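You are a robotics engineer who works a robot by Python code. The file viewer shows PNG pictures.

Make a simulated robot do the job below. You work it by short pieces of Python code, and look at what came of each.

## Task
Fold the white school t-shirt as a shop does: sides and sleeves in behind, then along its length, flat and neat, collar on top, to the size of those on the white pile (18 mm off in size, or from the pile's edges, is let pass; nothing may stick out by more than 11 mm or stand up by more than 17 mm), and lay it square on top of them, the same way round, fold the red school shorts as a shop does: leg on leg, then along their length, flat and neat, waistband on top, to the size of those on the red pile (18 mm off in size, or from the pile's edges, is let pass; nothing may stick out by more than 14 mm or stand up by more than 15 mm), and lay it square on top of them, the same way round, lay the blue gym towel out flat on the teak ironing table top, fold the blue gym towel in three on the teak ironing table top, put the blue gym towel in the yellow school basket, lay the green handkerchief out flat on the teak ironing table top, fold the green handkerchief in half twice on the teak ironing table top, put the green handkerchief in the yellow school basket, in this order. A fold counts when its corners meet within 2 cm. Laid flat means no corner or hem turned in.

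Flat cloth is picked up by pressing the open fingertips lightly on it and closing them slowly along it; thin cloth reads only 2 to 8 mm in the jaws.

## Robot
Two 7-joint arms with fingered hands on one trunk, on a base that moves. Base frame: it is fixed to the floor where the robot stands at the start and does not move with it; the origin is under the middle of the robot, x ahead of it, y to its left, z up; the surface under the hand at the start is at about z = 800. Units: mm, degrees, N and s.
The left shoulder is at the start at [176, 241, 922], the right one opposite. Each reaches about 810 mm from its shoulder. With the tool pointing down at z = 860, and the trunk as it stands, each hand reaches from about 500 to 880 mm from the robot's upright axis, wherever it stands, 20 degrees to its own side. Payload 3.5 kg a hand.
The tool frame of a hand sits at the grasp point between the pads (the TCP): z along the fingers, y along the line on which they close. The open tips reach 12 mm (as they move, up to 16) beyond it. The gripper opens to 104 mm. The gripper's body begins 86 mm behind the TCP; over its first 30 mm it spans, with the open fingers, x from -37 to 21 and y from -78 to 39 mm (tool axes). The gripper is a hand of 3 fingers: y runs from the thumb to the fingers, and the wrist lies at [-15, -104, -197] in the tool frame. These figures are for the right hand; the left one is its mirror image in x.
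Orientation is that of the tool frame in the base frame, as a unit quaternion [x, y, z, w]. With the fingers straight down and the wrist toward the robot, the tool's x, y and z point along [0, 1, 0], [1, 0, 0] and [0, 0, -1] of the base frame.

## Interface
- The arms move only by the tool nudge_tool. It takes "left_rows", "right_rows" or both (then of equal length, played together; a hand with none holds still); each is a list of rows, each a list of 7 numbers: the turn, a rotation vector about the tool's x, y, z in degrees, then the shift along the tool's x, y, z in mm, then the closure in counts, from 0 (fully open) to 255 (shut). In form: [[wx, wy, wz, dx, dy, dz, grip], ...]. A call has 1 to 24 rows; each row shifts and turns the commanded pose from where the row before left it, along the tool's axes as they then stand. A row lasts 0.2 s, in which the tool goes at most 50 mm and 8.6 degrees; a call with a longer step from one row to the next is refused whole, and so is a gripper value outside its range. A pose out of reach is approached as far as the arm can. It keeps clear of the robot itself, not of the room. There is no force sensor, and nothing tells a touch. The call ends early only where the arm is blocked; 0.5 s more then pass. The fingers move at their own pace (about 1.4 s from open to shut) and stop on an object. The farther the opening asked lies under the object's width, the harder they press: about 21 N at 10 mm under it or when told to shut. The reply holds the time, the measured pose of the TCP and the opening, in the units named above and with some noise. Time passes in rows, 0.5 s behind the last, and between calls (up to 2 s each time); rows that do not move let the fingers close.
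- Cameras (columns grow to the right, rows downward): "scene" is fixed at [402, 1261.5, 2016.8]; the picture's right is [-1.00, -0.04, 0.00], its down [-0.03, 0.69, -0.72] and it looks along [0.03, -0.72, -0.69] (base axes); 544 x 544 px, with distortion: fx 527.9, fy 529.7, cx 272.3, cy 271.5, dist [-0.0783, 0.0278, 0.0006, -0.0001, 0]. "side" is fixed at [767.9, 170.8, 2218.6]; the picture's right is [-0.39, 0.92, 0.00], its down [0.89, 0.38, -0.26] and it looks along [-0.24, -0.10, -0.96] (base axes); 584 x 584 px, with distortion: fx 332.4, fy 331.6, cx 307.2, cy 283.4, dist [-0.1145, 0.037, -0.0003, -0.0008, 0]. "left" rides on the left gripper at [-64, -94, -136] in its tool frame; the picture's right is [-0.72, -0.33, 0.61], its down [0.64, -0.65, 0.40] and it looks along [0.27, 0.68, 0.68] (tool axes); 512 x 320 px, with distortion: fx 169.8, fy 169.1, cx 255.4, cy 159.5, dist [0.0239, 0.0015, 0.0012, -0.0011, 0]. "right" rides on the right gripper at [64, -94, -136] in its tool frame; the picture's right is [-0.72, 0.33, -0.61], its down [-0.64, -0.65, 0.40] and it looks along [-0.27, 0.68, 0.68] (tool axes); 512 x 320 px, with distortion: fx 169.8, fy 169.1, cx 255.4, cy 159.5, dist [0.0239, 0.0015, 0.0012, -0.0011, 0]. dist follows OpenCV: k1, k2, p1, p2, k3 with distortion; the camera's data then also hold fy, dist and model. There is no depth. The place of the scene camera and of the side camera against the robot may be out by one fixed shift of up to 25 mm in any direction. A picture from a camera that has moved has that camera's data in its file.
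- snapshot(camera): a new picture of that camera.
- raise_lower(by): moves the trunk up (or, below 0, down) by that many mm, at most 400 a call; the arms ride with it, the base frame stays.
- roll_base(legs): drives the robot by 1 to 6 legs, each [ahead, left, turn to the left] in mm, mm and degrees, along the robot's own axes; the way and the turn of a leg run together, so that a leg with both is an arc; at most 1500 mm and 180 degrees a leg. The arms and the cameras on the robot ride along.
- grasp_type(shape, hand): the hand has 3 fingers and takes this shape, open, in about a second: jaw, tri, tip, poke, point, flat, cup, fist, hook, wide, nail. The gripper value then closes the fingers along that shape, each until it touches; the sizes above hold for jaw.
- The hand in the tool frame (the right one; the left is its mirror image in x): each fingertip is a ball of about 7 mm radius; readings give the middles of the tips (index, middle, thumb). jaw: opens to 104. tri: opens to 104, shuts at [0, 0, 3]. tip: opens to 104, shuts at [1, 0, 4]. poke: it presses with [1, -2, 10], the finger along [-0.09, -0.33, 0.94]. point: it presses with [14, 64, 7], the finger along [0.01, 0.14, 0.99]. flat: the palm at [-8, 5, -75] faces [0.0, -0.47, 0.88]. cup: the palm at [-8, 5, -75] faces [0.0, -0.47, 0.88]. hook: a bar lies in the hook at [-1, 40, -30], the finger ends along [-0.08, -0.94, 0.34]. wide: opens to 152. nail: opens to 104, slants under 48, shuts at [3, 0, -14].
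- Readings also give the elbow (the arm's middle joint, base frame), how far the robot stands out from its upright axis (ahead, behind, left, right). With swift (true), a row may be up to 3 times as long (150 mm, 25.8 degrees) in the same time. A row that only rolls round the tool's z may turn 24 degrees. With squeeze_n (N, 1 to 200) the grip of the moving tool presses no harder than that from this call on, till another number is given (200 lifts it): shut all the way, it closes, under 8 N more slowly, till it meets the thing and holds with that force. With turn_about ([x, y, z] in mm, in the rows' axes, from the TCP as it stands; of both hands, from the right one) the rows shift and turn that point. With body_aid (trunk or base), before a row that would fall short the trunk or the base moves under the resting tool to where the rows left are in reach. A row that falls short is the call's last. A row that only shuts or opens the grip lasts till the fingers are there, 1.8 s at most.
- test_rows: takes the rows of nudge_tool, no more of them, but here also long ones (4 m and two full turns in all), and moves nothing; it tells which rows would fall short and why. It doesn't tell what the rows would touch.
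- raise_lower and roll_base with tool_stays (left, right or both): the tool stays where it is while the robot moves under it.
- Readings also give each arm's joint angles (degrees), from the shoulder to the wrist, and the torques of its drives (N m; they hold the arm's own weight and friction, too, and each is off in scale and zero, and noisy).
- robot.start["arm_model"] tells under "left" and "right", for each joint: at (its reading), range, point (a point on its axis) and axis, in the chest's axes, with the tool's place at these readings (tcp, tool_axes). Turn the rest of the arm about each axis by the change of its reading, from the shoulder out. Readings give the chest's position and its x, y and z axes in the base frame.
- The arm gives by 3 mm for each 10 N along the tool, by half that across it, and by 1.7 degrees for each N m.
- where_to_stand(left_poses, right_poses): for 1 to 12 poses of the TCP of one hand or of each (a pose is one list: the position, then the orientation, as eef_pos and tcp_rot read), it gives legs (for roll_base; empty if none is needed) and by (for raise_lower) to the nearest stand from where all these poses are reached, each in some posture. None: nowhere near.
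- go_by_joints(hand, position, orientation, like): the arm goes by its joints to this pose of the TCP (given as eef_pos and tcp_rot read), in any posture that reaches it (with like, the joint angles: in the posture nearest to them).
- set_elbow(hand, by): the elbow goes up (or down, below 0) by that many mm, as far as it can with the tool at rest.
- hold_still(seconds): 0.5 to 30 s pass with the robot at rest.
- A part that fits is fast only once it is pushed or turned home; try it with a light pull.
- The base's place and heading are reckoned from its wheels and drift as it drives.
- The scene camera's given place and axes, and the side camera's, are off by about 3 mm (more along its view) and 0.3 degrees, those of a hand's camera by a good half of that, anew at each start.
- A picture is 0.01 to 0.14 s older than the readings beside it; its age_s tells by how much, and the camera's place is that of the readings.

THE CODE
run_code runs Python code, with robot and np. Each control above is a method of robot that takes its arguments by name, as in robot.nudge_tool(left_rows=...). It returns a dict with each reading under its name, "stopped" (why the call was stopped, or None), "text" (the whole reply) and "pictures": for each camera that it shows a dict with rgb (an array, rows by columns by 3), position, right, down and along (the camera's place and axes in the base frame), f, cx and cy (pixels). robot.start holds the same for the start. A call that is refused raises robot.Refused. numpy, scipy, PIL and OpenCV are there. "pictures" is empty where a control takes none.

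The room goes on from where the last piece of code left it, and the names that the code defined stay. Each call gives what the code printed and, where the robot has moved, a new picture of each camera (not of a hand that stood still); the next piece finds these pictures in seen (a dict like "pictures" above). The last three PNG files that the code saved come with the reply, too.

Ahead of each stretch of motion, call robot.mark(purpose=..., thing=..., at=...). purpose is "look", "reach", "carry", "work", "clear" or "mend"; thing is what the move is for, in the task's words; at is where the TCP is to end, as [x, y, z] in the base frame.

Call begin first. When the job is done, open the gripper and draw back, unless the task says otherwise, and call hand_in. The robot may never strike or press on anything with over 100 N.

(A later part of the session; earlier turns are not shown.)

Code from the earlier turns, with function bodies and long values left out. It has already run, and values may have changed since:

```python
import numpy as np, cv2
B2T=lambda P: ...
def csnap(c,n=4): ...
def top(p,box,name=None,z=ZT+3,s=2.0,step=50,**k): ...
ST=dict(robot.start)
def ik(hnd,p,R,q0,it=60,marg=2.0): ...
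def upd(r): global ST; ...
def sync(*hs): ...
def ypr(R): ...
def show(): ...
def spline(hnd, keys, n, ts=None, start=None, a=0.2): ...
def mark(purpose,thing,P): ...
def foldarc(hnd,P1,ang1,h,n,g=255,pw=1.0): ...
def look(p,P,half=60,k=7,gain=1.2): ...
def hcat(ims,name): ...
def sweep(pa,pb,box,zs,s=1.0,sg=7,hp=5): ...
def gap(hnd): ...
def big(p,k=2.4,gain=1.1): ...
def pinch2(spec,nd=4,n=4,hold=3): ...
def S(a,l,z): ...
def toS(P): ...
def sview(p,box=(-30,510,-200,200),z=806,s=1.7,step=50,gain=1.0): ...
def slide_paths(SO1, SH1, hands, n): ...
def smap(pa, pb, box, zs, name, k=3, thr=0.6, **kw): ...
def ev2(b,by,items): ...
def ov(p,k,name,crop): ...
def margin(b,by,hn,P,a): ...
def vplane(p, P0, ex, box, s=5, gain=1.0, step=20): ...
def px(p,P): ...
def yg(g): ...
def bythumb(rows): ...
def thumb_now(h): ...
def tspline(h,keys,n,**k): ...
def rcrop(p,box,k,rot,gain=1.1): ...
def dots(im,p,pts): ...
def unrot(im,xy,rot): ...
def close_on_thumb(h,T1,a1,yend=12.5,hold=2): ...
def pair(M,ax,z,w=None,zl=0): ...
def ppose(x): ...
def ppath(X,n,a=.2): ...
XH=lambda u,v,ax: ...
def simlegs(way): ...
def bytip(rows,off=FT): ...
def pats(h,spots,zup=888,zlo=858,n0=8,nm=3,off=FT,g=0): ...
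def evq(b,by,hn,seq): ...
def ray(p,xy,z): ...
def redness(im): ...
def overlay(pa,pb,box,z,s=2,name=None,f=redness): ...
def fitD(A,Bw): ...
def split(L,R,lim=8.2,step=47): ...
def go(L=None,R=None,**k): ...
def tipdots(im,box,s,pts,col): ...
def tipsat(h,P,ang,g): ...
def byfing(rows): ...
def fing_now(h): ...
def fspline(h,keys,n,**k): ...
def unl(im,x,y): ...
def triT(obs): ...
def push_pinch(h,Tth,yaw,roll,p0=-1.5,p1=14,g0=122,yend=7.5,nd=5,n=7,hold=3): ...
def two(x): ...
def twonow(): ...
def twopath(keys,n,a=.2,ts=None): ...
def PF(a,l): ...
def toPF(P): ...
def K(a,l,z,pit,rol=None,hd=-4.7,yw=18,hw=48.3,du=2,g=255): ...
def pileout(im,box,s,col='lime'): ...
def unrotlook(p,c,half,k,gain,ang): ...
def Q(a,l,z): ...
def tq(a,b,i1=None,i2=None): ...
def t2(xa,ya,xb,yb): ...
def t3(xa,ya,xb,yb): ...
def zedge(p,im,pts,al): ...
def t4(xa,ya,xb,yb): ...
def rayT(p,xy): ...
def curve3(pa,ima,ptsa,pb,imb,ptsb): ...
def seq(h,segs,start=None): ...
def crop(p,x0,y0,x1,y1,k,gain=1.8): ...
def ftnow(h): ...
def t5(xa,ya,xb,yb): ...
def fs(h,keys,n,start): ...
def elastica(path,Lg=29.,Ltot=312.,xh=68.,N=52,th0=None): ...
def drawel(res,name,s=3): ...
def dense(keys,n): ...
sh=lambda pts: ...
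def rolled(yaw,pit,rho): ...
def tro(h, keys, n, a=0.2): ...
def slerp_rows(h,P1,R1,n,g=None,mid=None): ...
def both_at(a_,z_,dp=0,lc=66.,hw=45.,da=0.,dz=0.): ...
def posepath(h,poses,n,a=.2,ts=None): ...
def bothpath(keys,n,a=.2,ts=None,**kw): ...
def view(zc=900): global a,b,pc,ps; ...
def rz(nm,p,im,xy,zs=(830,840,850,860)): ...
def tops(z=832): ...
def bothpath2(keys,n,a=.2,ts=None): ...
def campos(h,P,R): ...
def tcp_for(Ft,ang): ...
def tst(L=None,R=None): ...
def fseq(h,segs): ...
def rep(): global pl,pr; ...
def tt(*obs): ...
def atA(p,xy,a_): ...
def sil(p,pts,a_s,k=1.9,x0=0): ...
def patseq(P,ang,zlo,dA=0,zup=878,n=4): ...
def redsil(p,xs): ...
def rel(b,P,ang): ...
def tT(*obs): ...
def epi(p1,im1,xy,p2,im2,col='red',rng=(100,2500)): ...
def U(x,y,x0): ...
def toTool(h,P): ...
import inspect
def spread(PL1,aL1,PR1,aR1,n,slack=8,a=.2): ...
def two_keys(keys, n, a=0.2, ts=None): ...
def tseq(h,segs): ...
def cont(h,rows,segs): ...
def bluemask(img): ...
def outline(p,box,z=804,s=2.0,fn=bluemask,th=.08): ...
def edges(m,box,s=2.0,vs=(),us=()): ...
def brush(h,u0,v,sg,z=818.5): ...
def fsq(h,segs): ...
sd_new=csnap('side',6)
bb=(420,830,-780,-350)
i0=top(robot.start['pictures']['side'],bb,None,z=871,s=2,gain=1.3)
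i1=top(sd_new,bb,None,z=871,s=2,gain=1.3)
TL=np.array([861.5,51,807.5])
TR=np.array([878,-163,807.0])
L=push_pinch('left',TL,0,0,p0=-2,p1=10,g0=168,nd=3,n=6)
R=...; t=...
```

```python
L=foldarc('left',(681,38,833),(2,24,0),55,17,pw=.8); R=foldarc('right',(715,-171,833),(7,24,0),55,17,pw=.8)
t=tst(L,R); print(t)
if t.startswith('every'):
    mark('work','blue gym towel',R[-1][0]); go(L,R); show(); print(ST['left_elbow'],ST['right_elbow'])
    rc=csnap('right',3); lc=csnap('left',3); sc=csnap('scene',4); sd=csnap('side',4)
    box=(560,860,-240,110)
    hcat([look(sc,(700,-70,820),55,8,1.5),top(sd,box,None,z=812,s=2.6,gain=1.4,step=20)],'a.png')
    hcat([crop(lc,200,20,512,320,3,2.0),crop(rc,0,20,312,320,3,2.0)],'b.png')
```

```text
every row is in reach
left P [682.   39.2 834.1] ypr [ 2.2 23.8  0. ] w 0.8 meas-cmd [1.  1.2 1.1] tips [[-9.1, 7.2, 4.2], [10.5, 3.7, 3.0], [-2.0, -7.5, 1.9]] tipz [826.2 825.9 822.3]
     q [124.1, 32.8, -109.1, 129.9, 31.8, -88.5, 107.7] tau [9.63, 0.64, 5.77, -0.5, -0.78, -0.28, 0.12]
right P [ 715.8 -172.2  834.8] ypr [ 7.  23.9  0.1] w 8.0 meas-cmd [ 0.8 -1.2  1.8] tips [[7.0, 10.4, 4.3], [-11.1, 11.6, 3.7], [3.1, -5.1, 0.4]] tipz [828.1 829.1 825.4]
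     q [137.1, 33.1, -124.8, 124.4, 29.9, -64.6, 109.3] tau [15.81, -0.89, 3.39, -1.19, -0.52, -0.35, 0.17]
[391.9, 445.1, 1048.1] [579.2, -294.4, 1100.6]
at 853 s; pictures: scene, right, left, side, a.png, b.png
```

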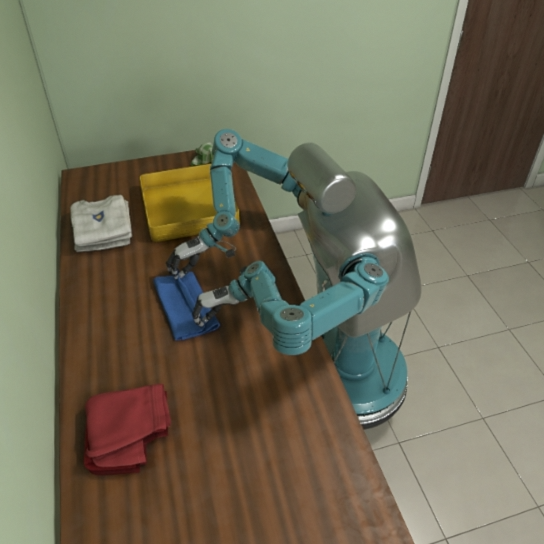

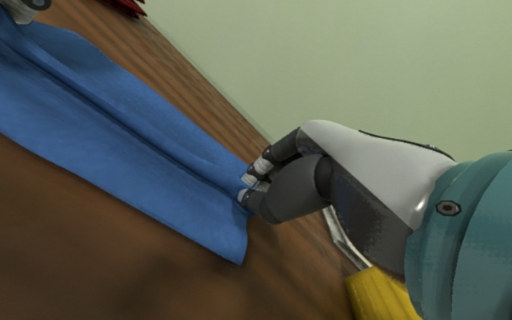

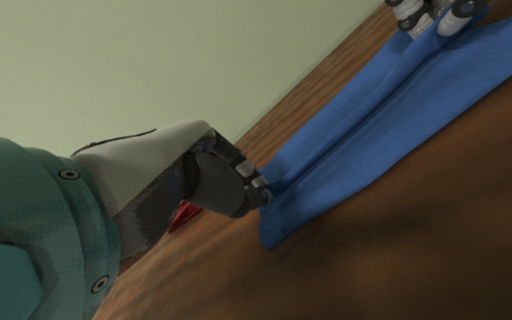

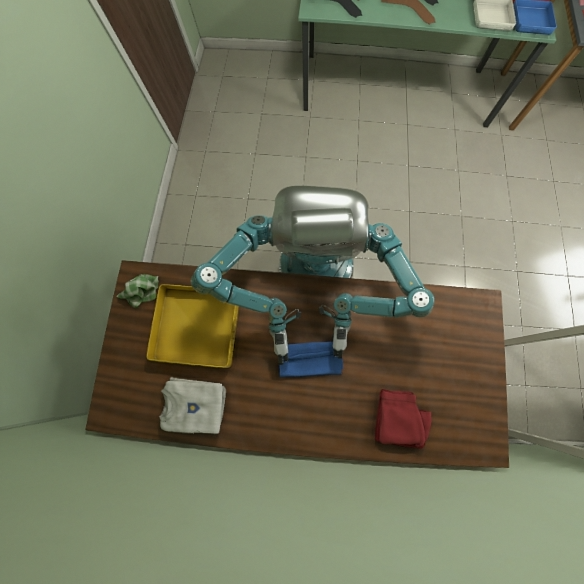

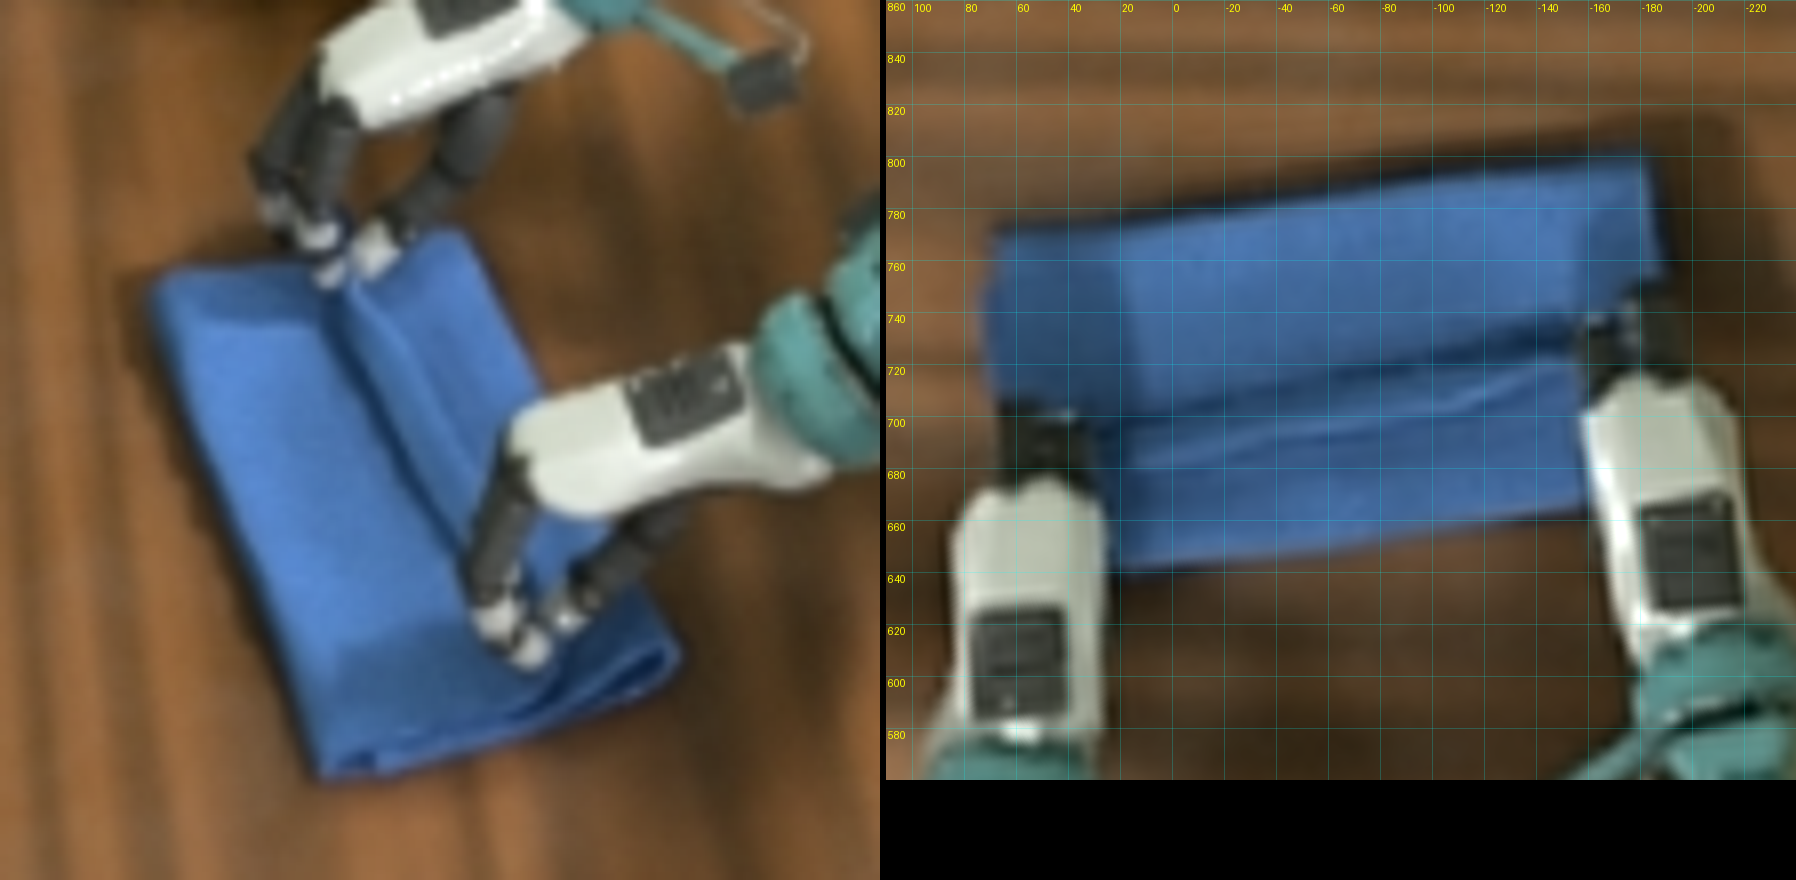

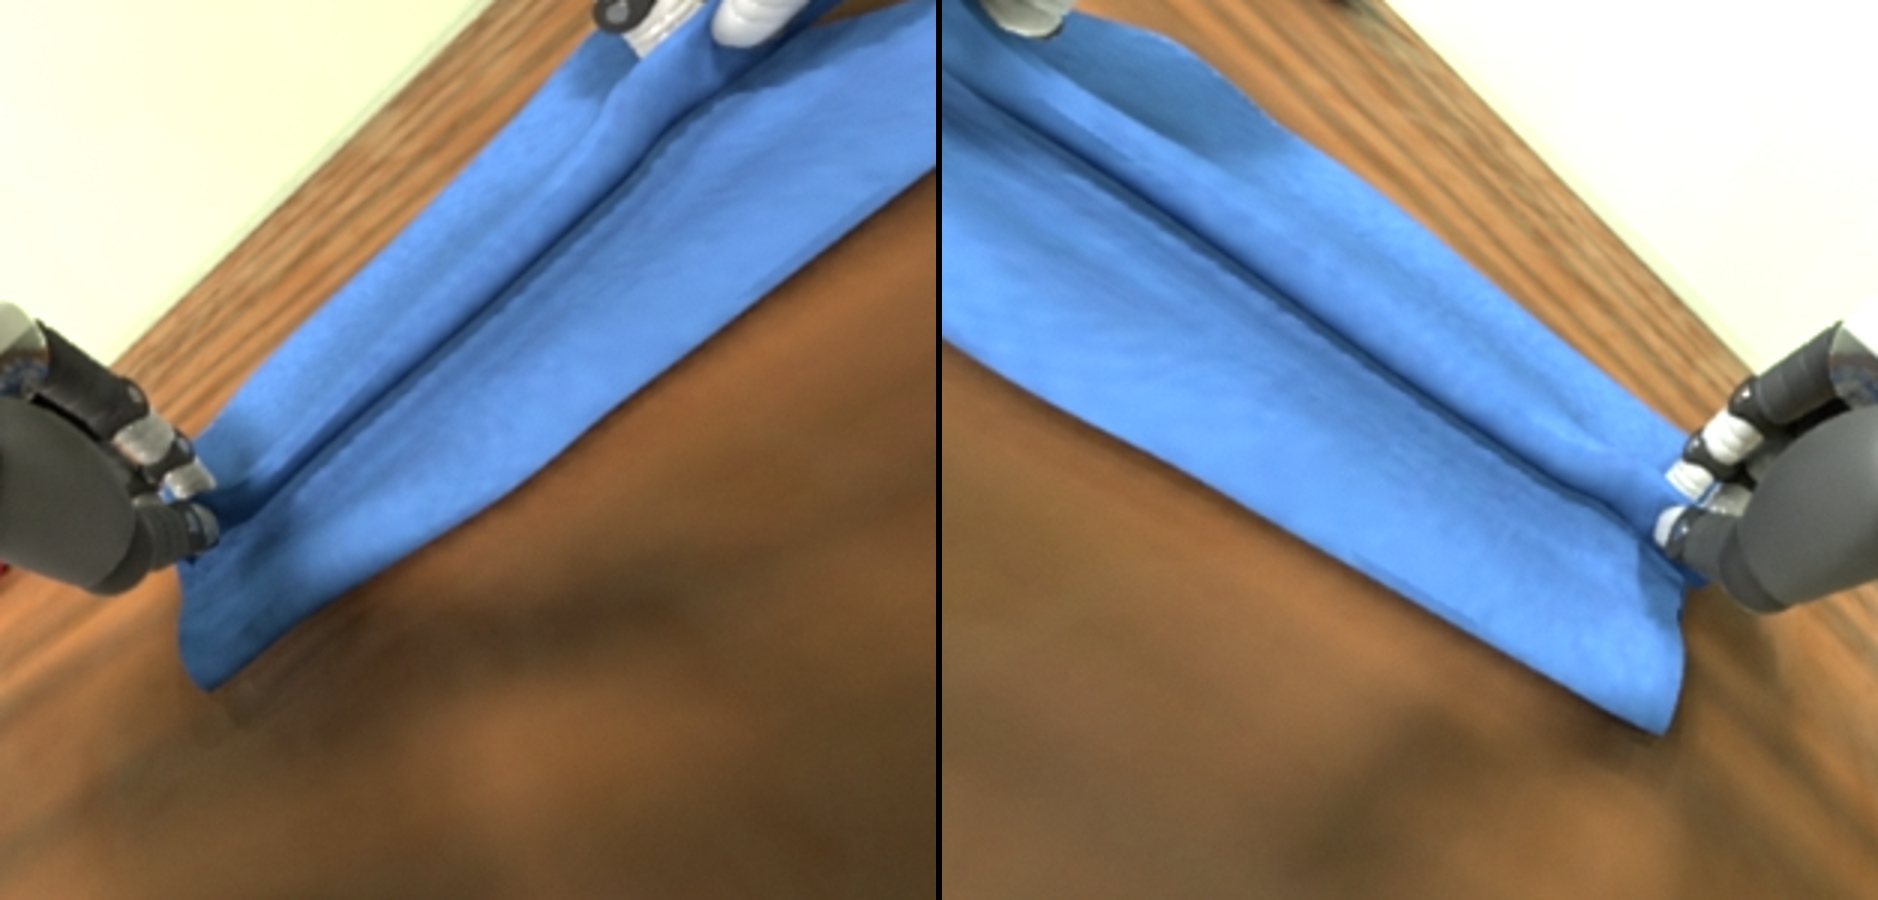

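```python
L=spline('left',[((665,36,834),(2,27,0),255)],4); R=spline('right',[((698,-174,834),(7,27,0),255)],4)
mark('work','blue gym towel',R[-1][0]); go(L,R); show()
rc=csnap('right',3); lc=csnap('left',3); sc=csnap('scene',6); sd=csnap('side',6)
hcat([look(sc,(700,-20,820),45,10,1.5),top(sd,box,None,z=812,s=2.6,gain=1.4,step=20)],'a.png')
hcat([crop(lc,200,20,512,320,3,2.0),crop(rc,0,20,312,320,3,2.0)],'b.png')
```

```text
left P [665.2  36.  833.4] ypr [ 2.1 27.  -0.1] w 1.0 meas-cmd [ 0.2  0.  -0.6] tips [[-3.3, 7.7, 4.0], [10.0, 3.2, 3.5], [-1.3, -5.3, 2.2]] tipz [826.3 824.7 822. ]
     q [123.6, 31.5, -111.0, 134.0, 27.5, -93.3, 111.8] tau [9.77, -0.43, 5.53, -0.73, -0.74, -0.28, 0.07]
right P [ 697.6 -174.1  833.9] ypr [ 7.1 26.6  0. ] w 8.0 meas-cmd [-0.4 -0.1 -0.1] tips [[8.0, 10.9, 3.9], [-11.1, 11.6, 3.7], [3.1, -5.1, 0.4]] tipz [828.3 828.8 824.3]
     q [136.4, 34.0, -125.7, 129.4, 24.7, -69.4, 112.9] tau [15.9, -1.26, 3.32, -1.46, -0.51, -0.51, 0.13]
at 854 s; pictures: scene, right, left, side, a.png, b.png
```

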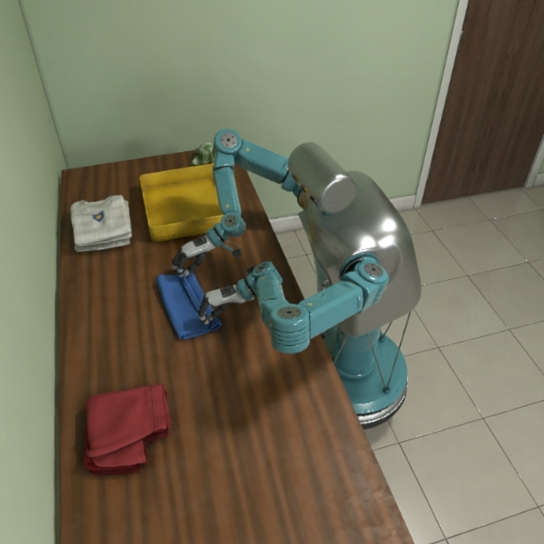

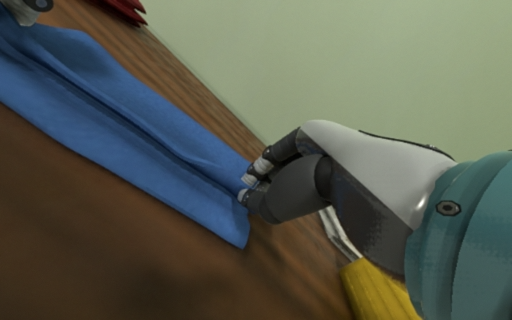

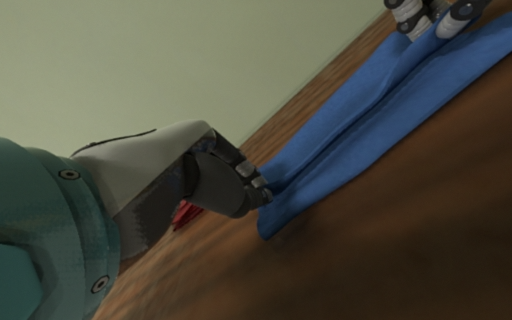

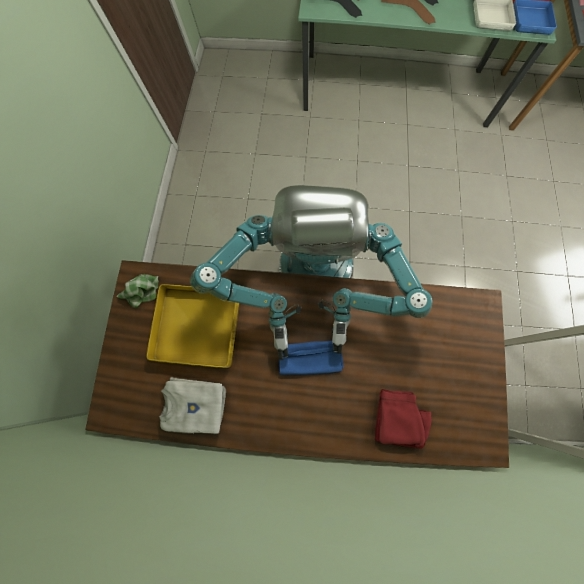

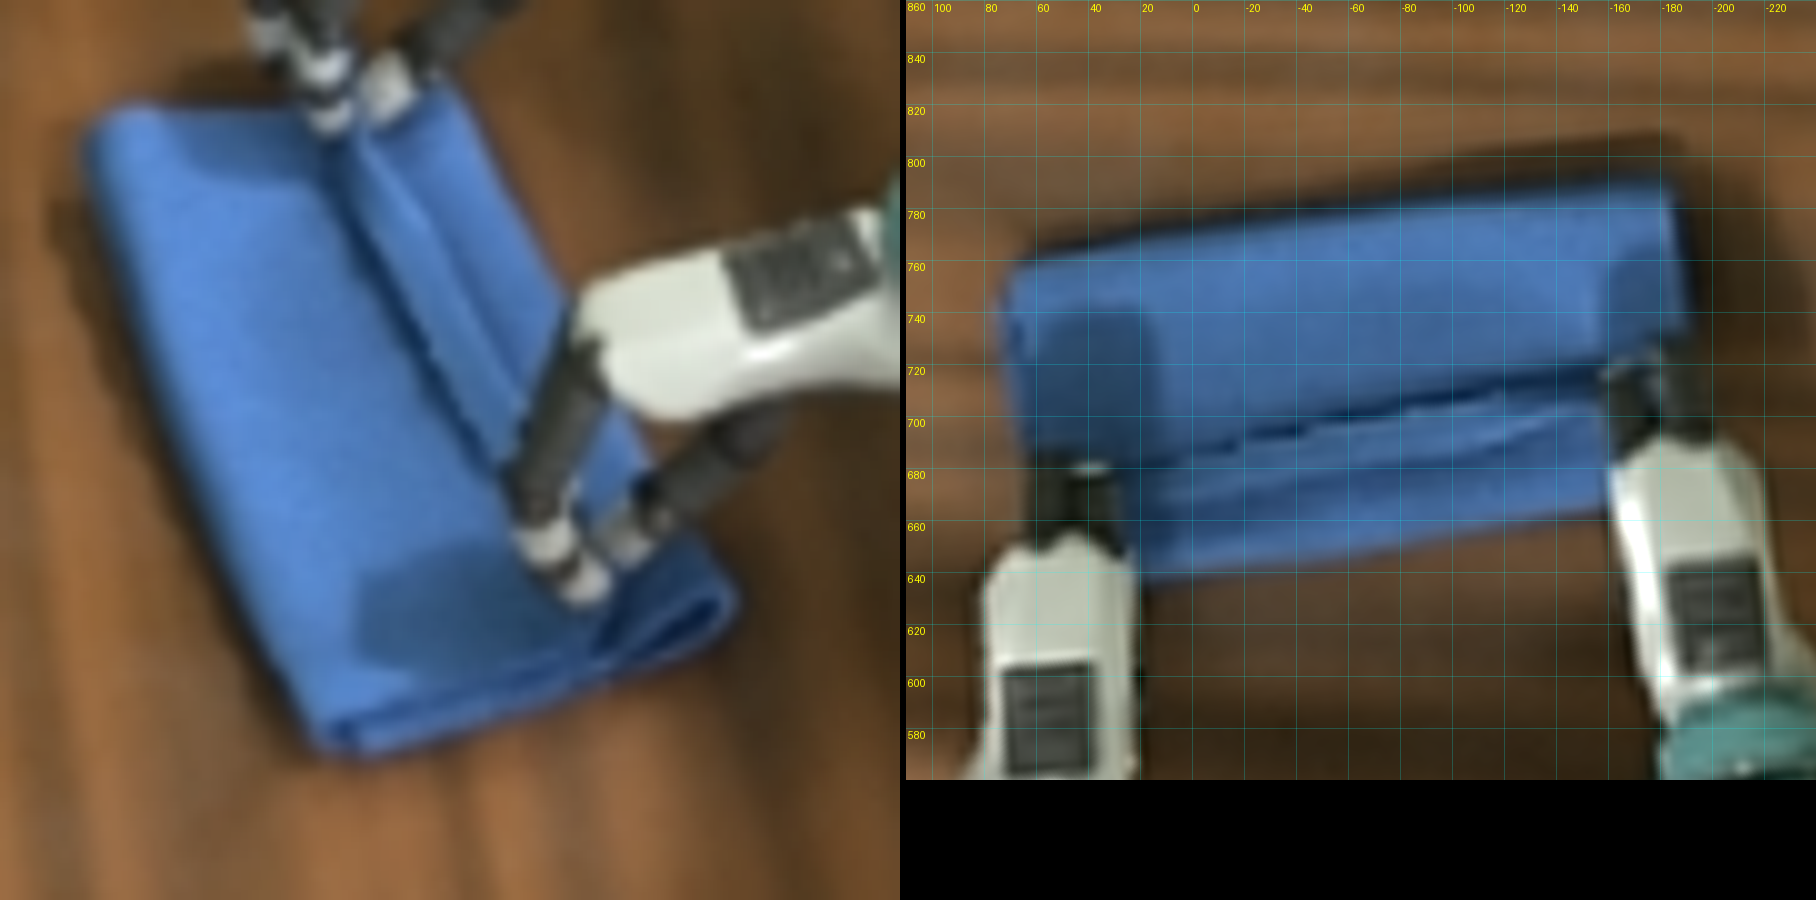

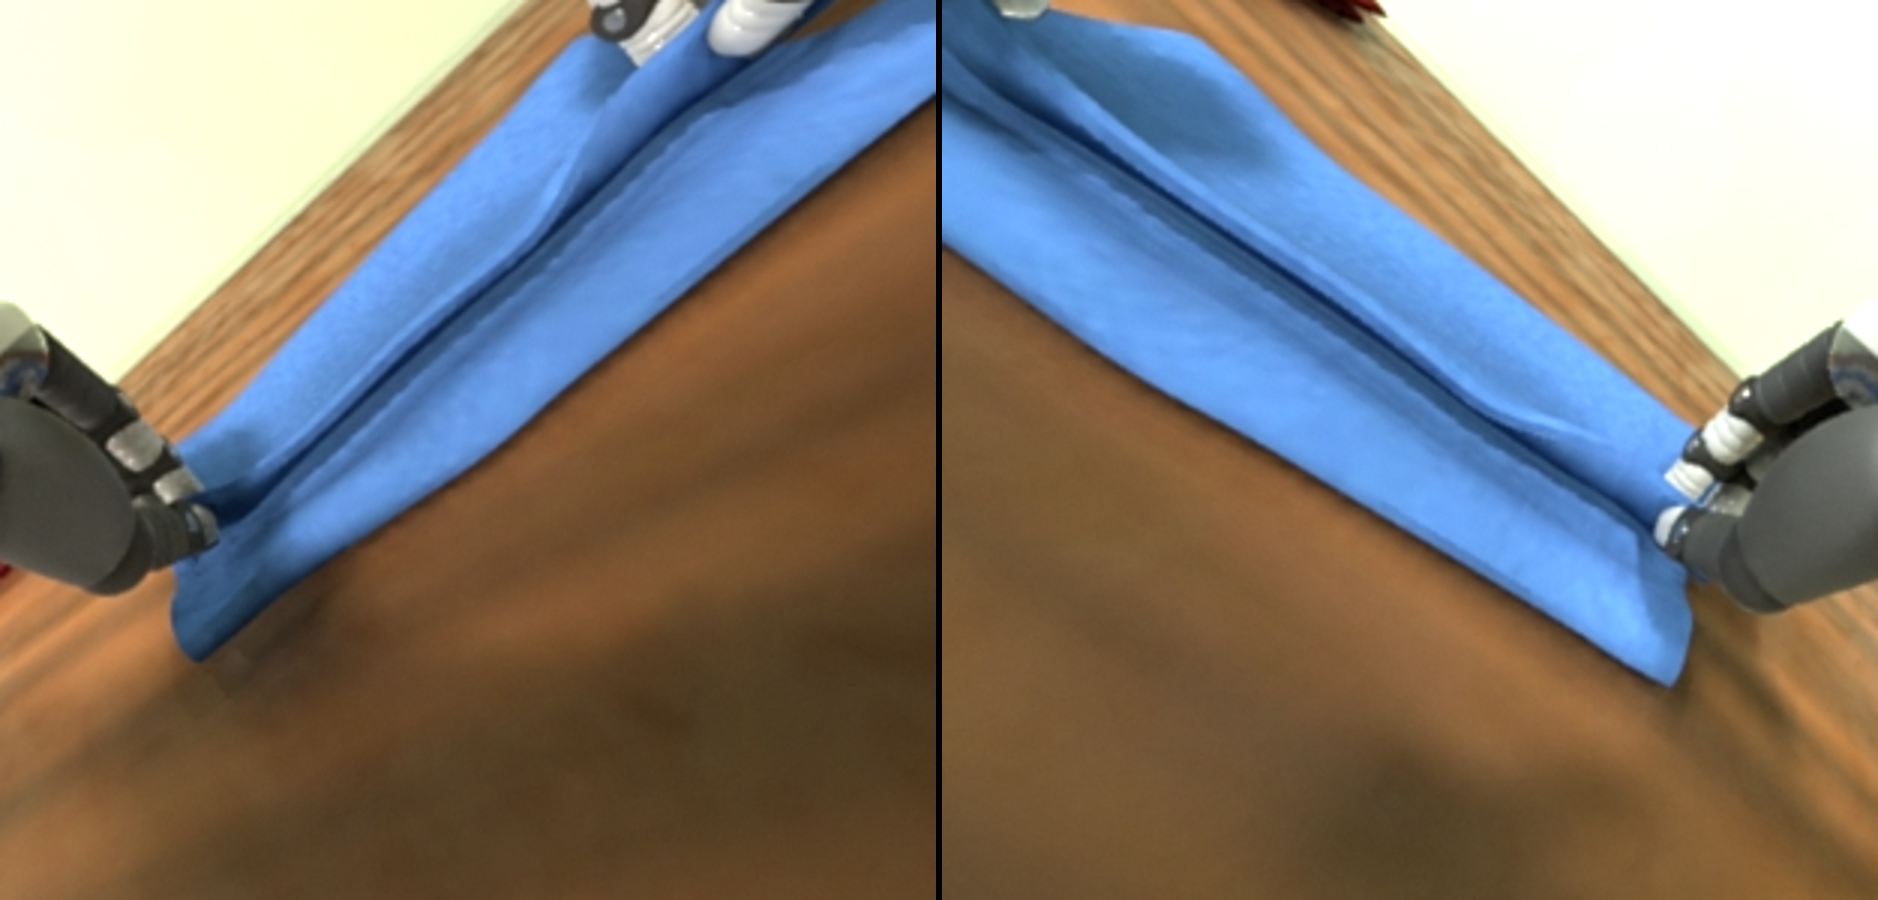

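```python
TL=thumb_now('left'); TR=thumb_now('right'); print(TL.round(),TR.round())
L=tseq('left',[([(TL+[-4,0,0],(2,25,0),210)],2,0),([(TL+[-22,0,1],(2,18,0),170),(TL+[-48,0,8],(2,8,0),160),(TL+[-62,0,30],(2,2,0),160)],8,0)])
R=tseq('right',[([(TR+[-4,0,0],(7,25,0),210)],2,0),([(TR+[-22,-2,1],(7,18,0),170),(TR+[-48,-4,8],(7,8,0),160),(TR+[-62,-6,30],(7,2,0),160)],8,0)])
t=tst(L,R); print(t)
if t.startswith('every'):
    mark('clear','blue gym towel',R[-1][0]); go(L,R); show(); print(ST['left_elbow'],ST['right_elbow'])
    rc=csnap('right',3); lc=csnap('left',3); sc=csnap('scene',6); sd=csnap('side',6)
    hcat([look(sc,(700,-20,820),45,10,1.5),top(sd,box,None,z=812,s=2.6,gain=1.4,step=20)],'a.png')
    hcat([crop(lc,200,20,512,320,3,2.0),crop(rc,0,20,312,320,3,2.0)],'b.png')
```

```text
[659.  36. 828.] [ 692. -175.  828.]
every row is in reach
left P [624.5  37.4 861.3] ypr [ 2.2  2.1 -0. ] w 38.0 meas-cmd [ 0.6  0.7 -0.3] tips [[-5.9, 25.7, 4.8], [11.2, 27.0, 4.5], [0.0, -26.8, 3.4]] tipz [850.5 850.8 849.9]
     q [130.4, 35.1, -98.8, 127.5, 65.8, -85.8, 96.6] tau [10.17, -0.11, 6.04, -1.52, -0.64, -0.08, 0.08]
right P [ 657.3 -177.9  862.9] ypr [ 6.9  1.7 -0. ] w 37.7 meas-cmd [ 0.6 -0.5  1.3] tips [[6.1, 26.1, 4.1], [-11.3, 25.8, 3.8], [0.4, -28.1, 3.2]] tipz [852.6 852.8 851.9]
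     q [146.1, 34.7, -118.9, 121.3, 71.2, -61.1, 85.6] tau [16.39, -1.83, 3.58, -2.43, -0.39, -0.01, 0.13]
[374.1, 454.6, 1082.1] [557.8, -309.6, 1141.7]
at 859 s; pictures: scene, right, left, side, a.png, b.png
```

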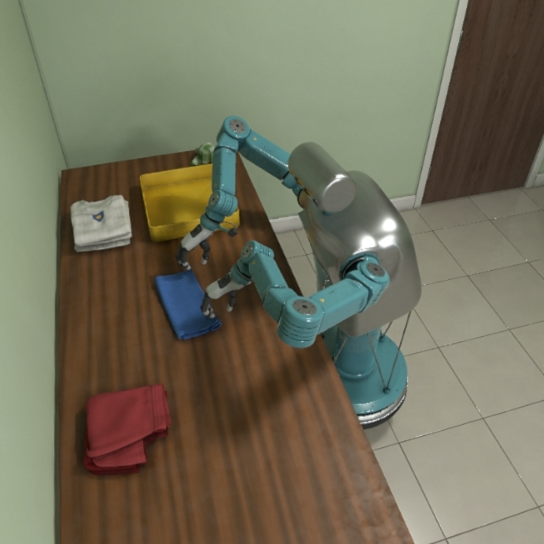

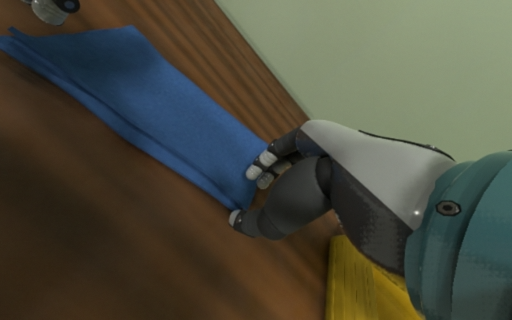

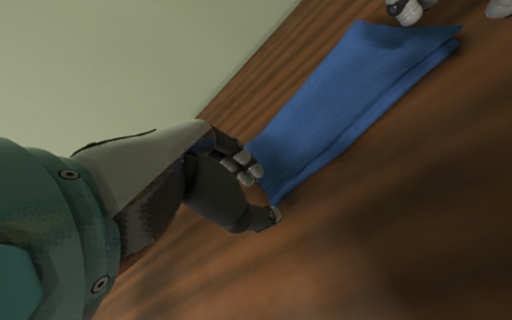

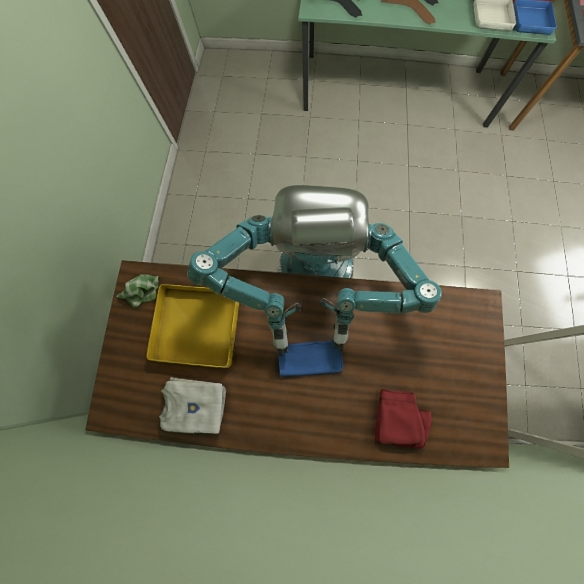

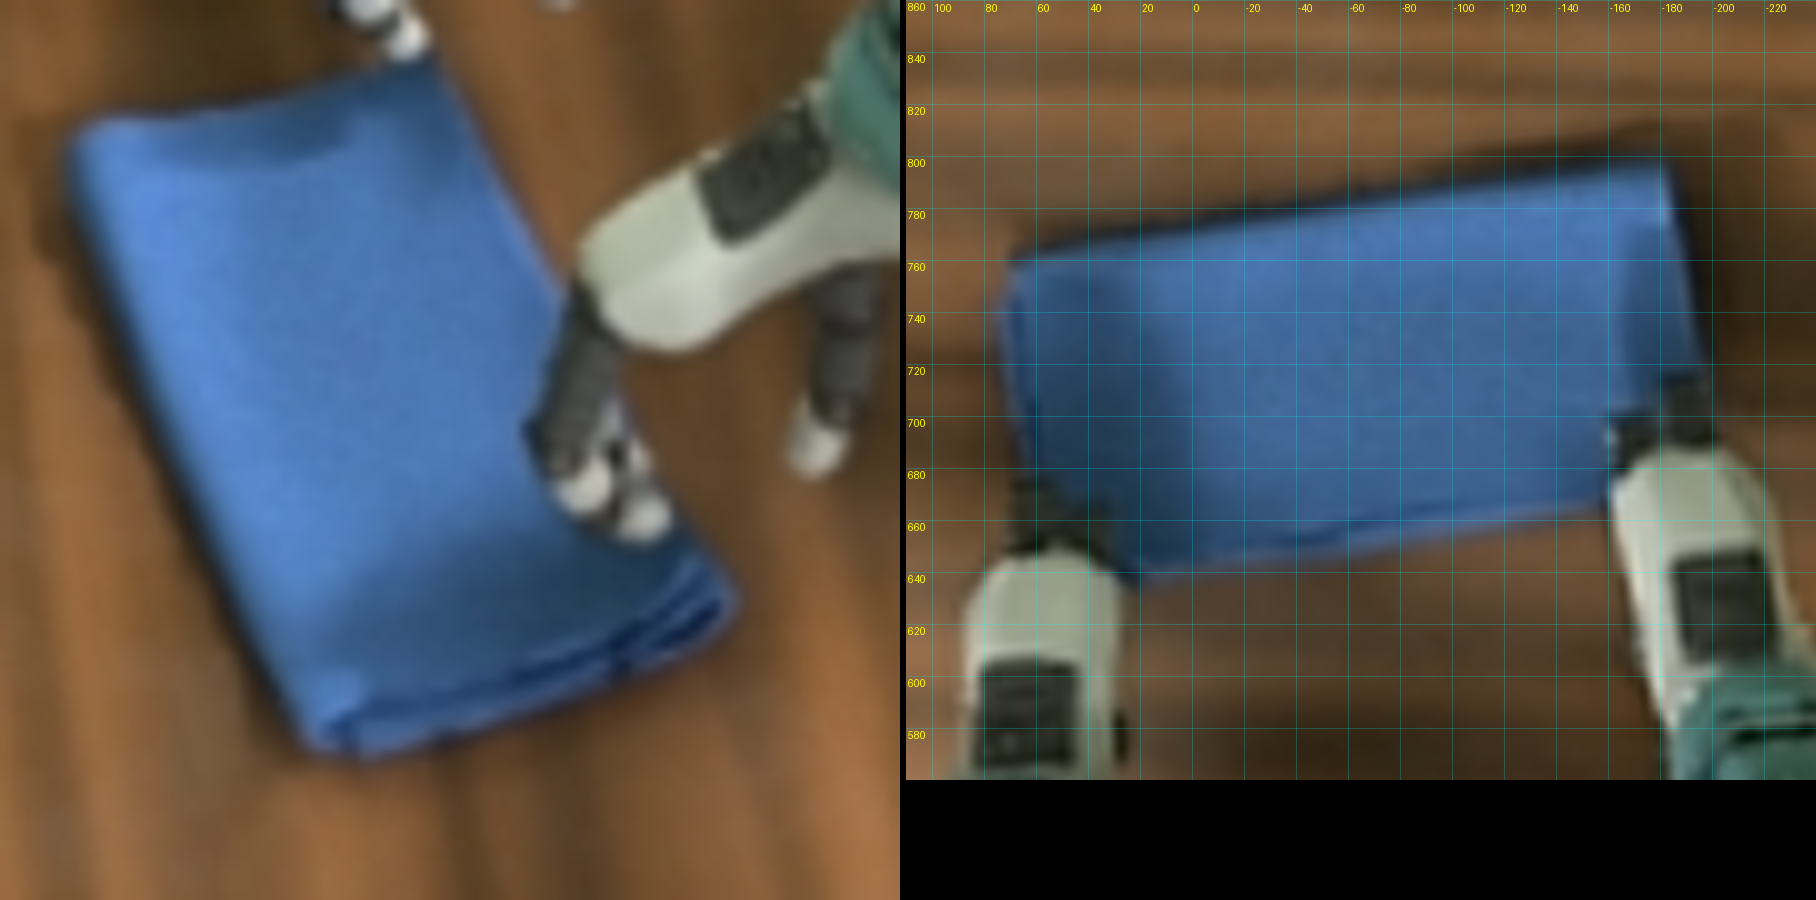

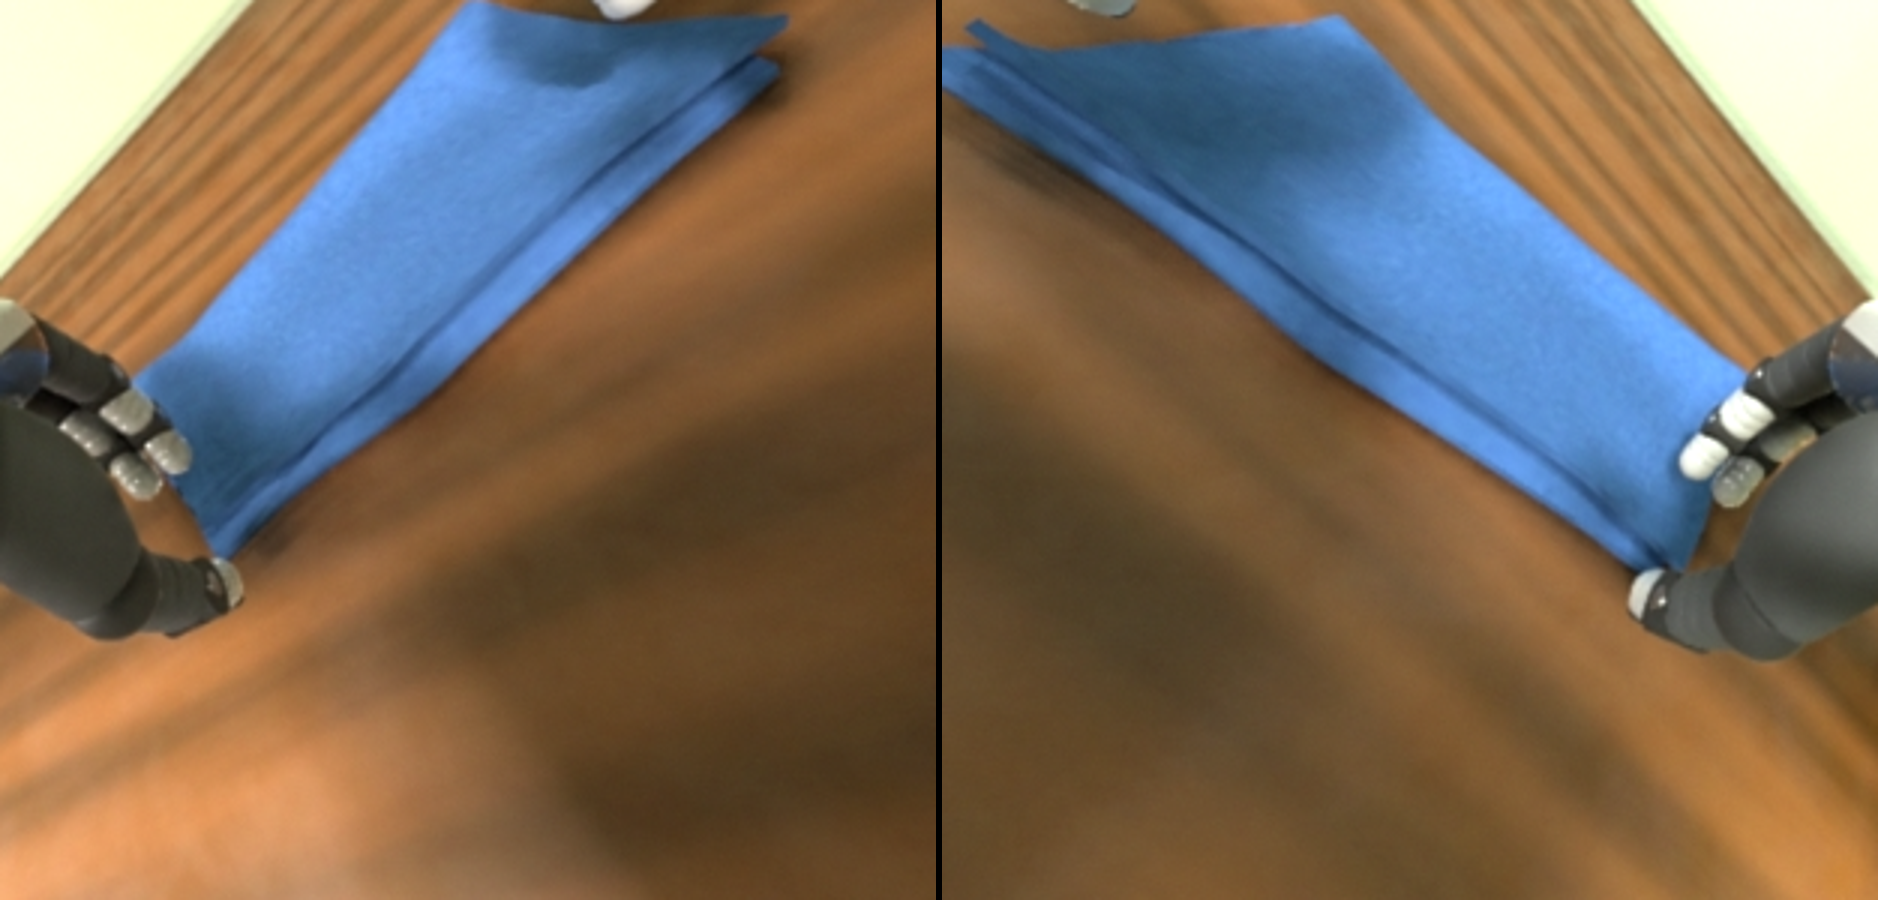

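```python
rc=csnap('right',6); lc=csnap('left',6); sc=csnap('scene',10)
i1=crop(rc,0,10,60,70,10,2.0); i2=look(sc,(640,55,815),15,20,1.7); i3=crop(lc,245,170,305,230,10,2.6)
i4=crop(lc,420,10,480,70,10,2.0); i5=crop(rc,210,170,270,230,10,2.2); i6=look(sc,(668,-198,815),15,20,1.7)
hcat([i1,i2,i3],'a.png'); hcat([i4,i5,i6],'b.png')
```

```text
at 859 s; pictures: a.png, b.png
```

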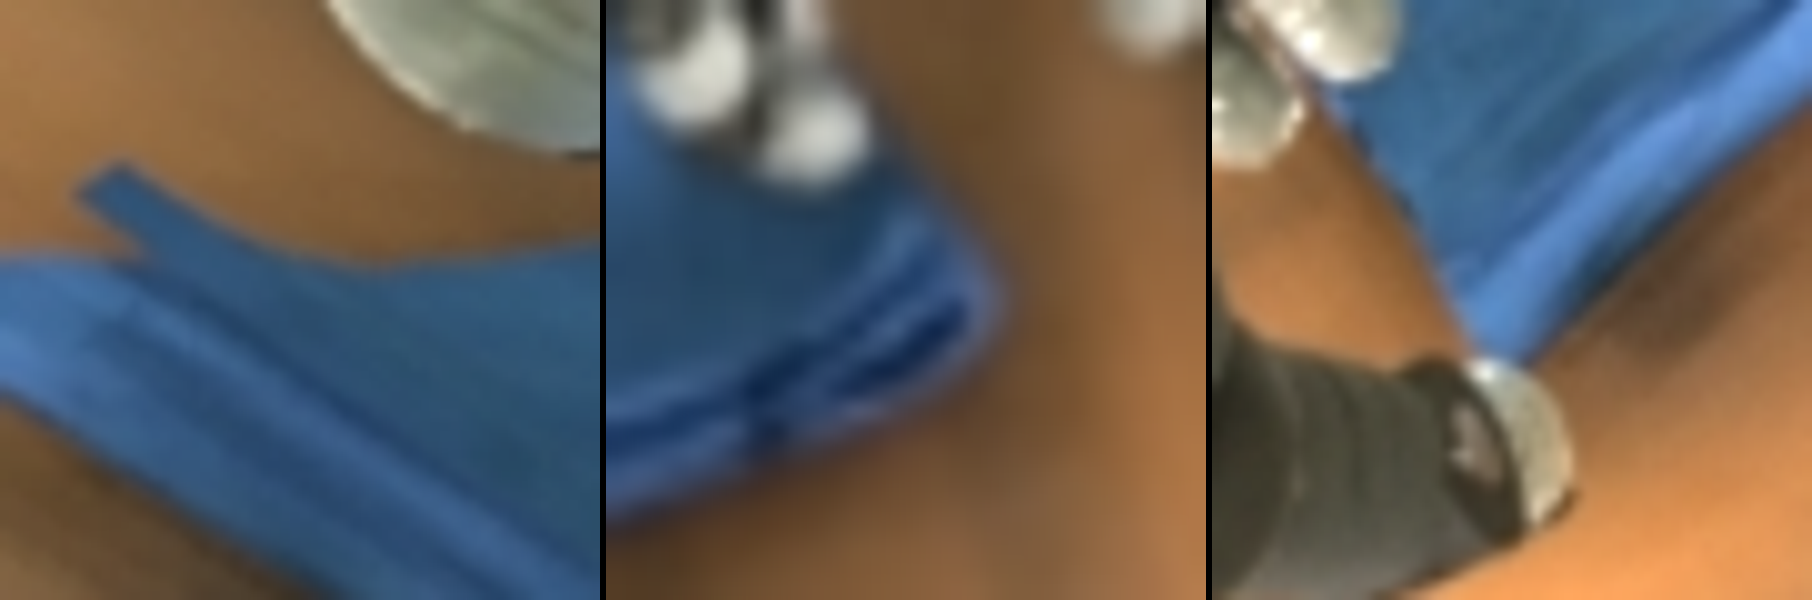

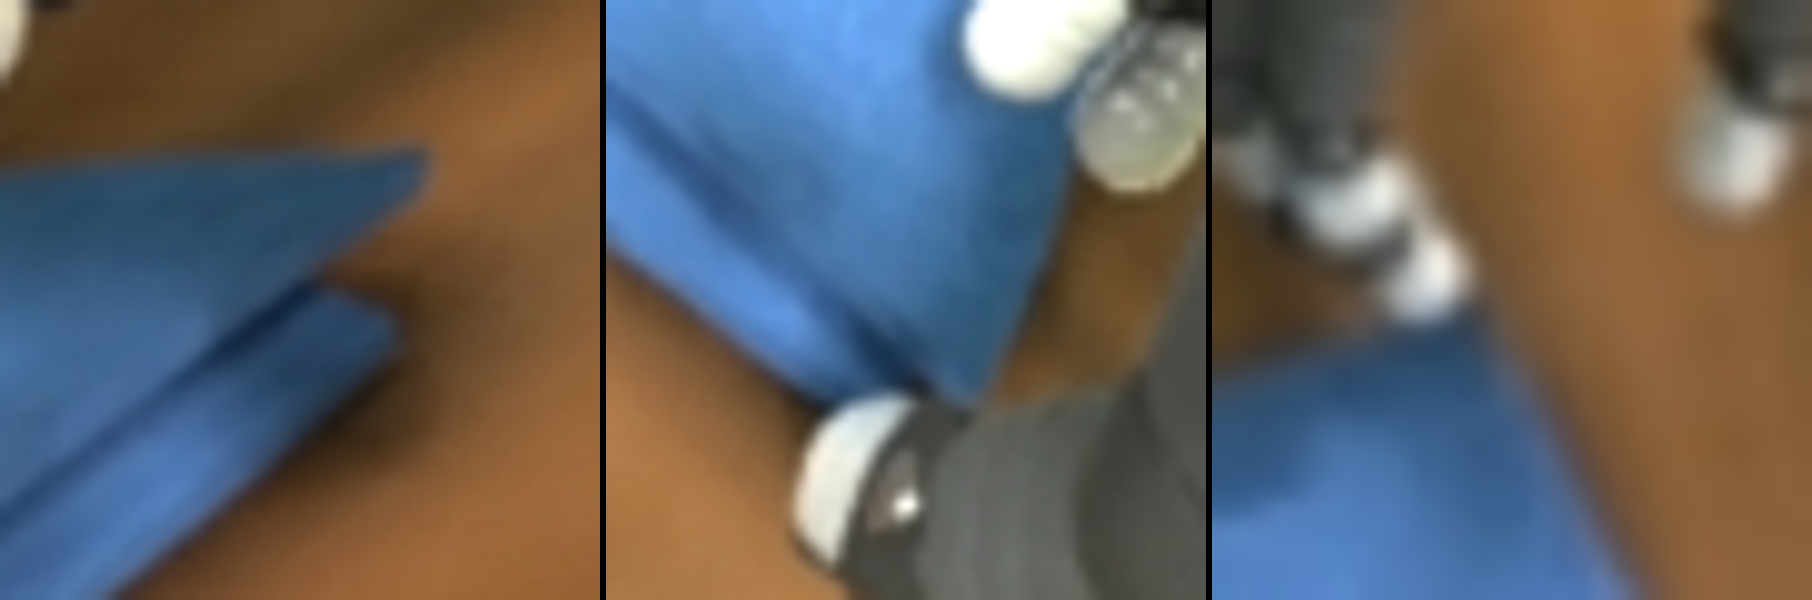

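```python
print('B left',tT((rc,i1,100,180),(sc,i2,912-606,222)), tT((rc,i1,100,180),(lc,i3,1455-1212,285)))
o,d=rayT(sc,unl(i2,992-606,295)); o=np.array(o); d=np.array(d)
for z in (807,810,813): print('apexL',(o+d*(z-o[2])/d[2]).round(1))
print('B right',tT((lc,i4,425,170),(rc,i5,975-606,403)))
o,d=rayT(lc,unl(i4,398,332)); o=np.array(o); d=np.array(d)
for z in (807,810,813): print('apexR',(o+d*(z-o[2])/d[2]).round(1))
```

```text
B left ([638.6, 48.5, 830.0], [1.3, 1.3]) ([634.5, 45.6, 831.3], [2.0, 2.0])
apexL [628.5  45.3 807. ]
apexL [628.9  47.9 810. ]
apexL [629.3  50.5 813. ]
B right ([678.0, -208.1, 808.0], [0.4, 0.4])
apexR [ 665.4 -193.3  807. ]
apexR [ 663.2 -190.7  810. ]
apexR [ 660.9 -188.1  813. ]
at 859 s; pictures: none, as the robot has not moved
```

```python
sync()
FLp=np.array([642,38,817.3]); FRp=np.array([676,-178,817.3])
def press(h,F,a,g=160,up=(0,0,42),hold=4):
    return fsq(h,[([(F+[0,0,16],a,g),(F,a,g)],5,.2),([(F,a,g)],hold),([(F+[0,0,12],a,g),(F+np.array(up),a,g)],4,.2)])
L=press('left',FLp,(5,0,0),up=(25,-10,45)); R=press('right',FRp,(7,0,0),up=(25,10,45))
t=tst(L,R); print(t)
if t.startswith('every'):
    mark('work','blue gym towel',R[5][0]); go(L,R); show(); print(ST['left_elbow'],ST['right_elbow'])
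    rc=csnap('right',4); lc=csnap('left',4); sc=csnap('scene',8); sd=csnap('side',6)
    hcat([look(sc,(700,-20,820),45,10,1.5),top(sd,box,None,z=812,s=2.6,gain=1.4,step=20)],'a.png')
    hcat([crop(lc,200,20,512,320,3,2.0),crop(rc,0,20,312,320,3,2.0)],'b.png')
```

```text
every row is in reach
left P [639.5  25.5 866.9] ypr [ 5.  -0.1  0.1] w 38.9 meas-cmd [-0.8 -0.1  1.1] tips [[-7.1, 26.1, 4.0], [11.2, 27.0, 4.5], [0.0, -26.8, 3.4]] tipz [855.9 855.4 856.5]
     q [130.4, 31.6, -97.8, 120.7, 69.3, -86.5, 95.3] tau [10.0, 0.28, 5.87, -1.5, -0.77, 0.08, 0.12]
right P [ 673.3 -171.4  865.3] ypr [7.  0.2 0.1] w 39.2 meas-cmd [-1.1 -0.2 -0.5] tips [[6.1, 26.1, 4.1], [-11.1, 27.4, 3.4], [0.4, -28.1, 3.2]] tipz [854.3 855.  855. ]
     q [145.2, 32.6, -117.8, 115.6, 75.2, -60.5, 80.9] tau [16.21, -1.12, 3.58, -2.11, -0.43, 0.11, 0.22]
[386.5, 440.3, 1084.4] [561.7, -296.2, 1138.6]
at 862 s; pictures: scene, right, left, side, a.png, b.png
```

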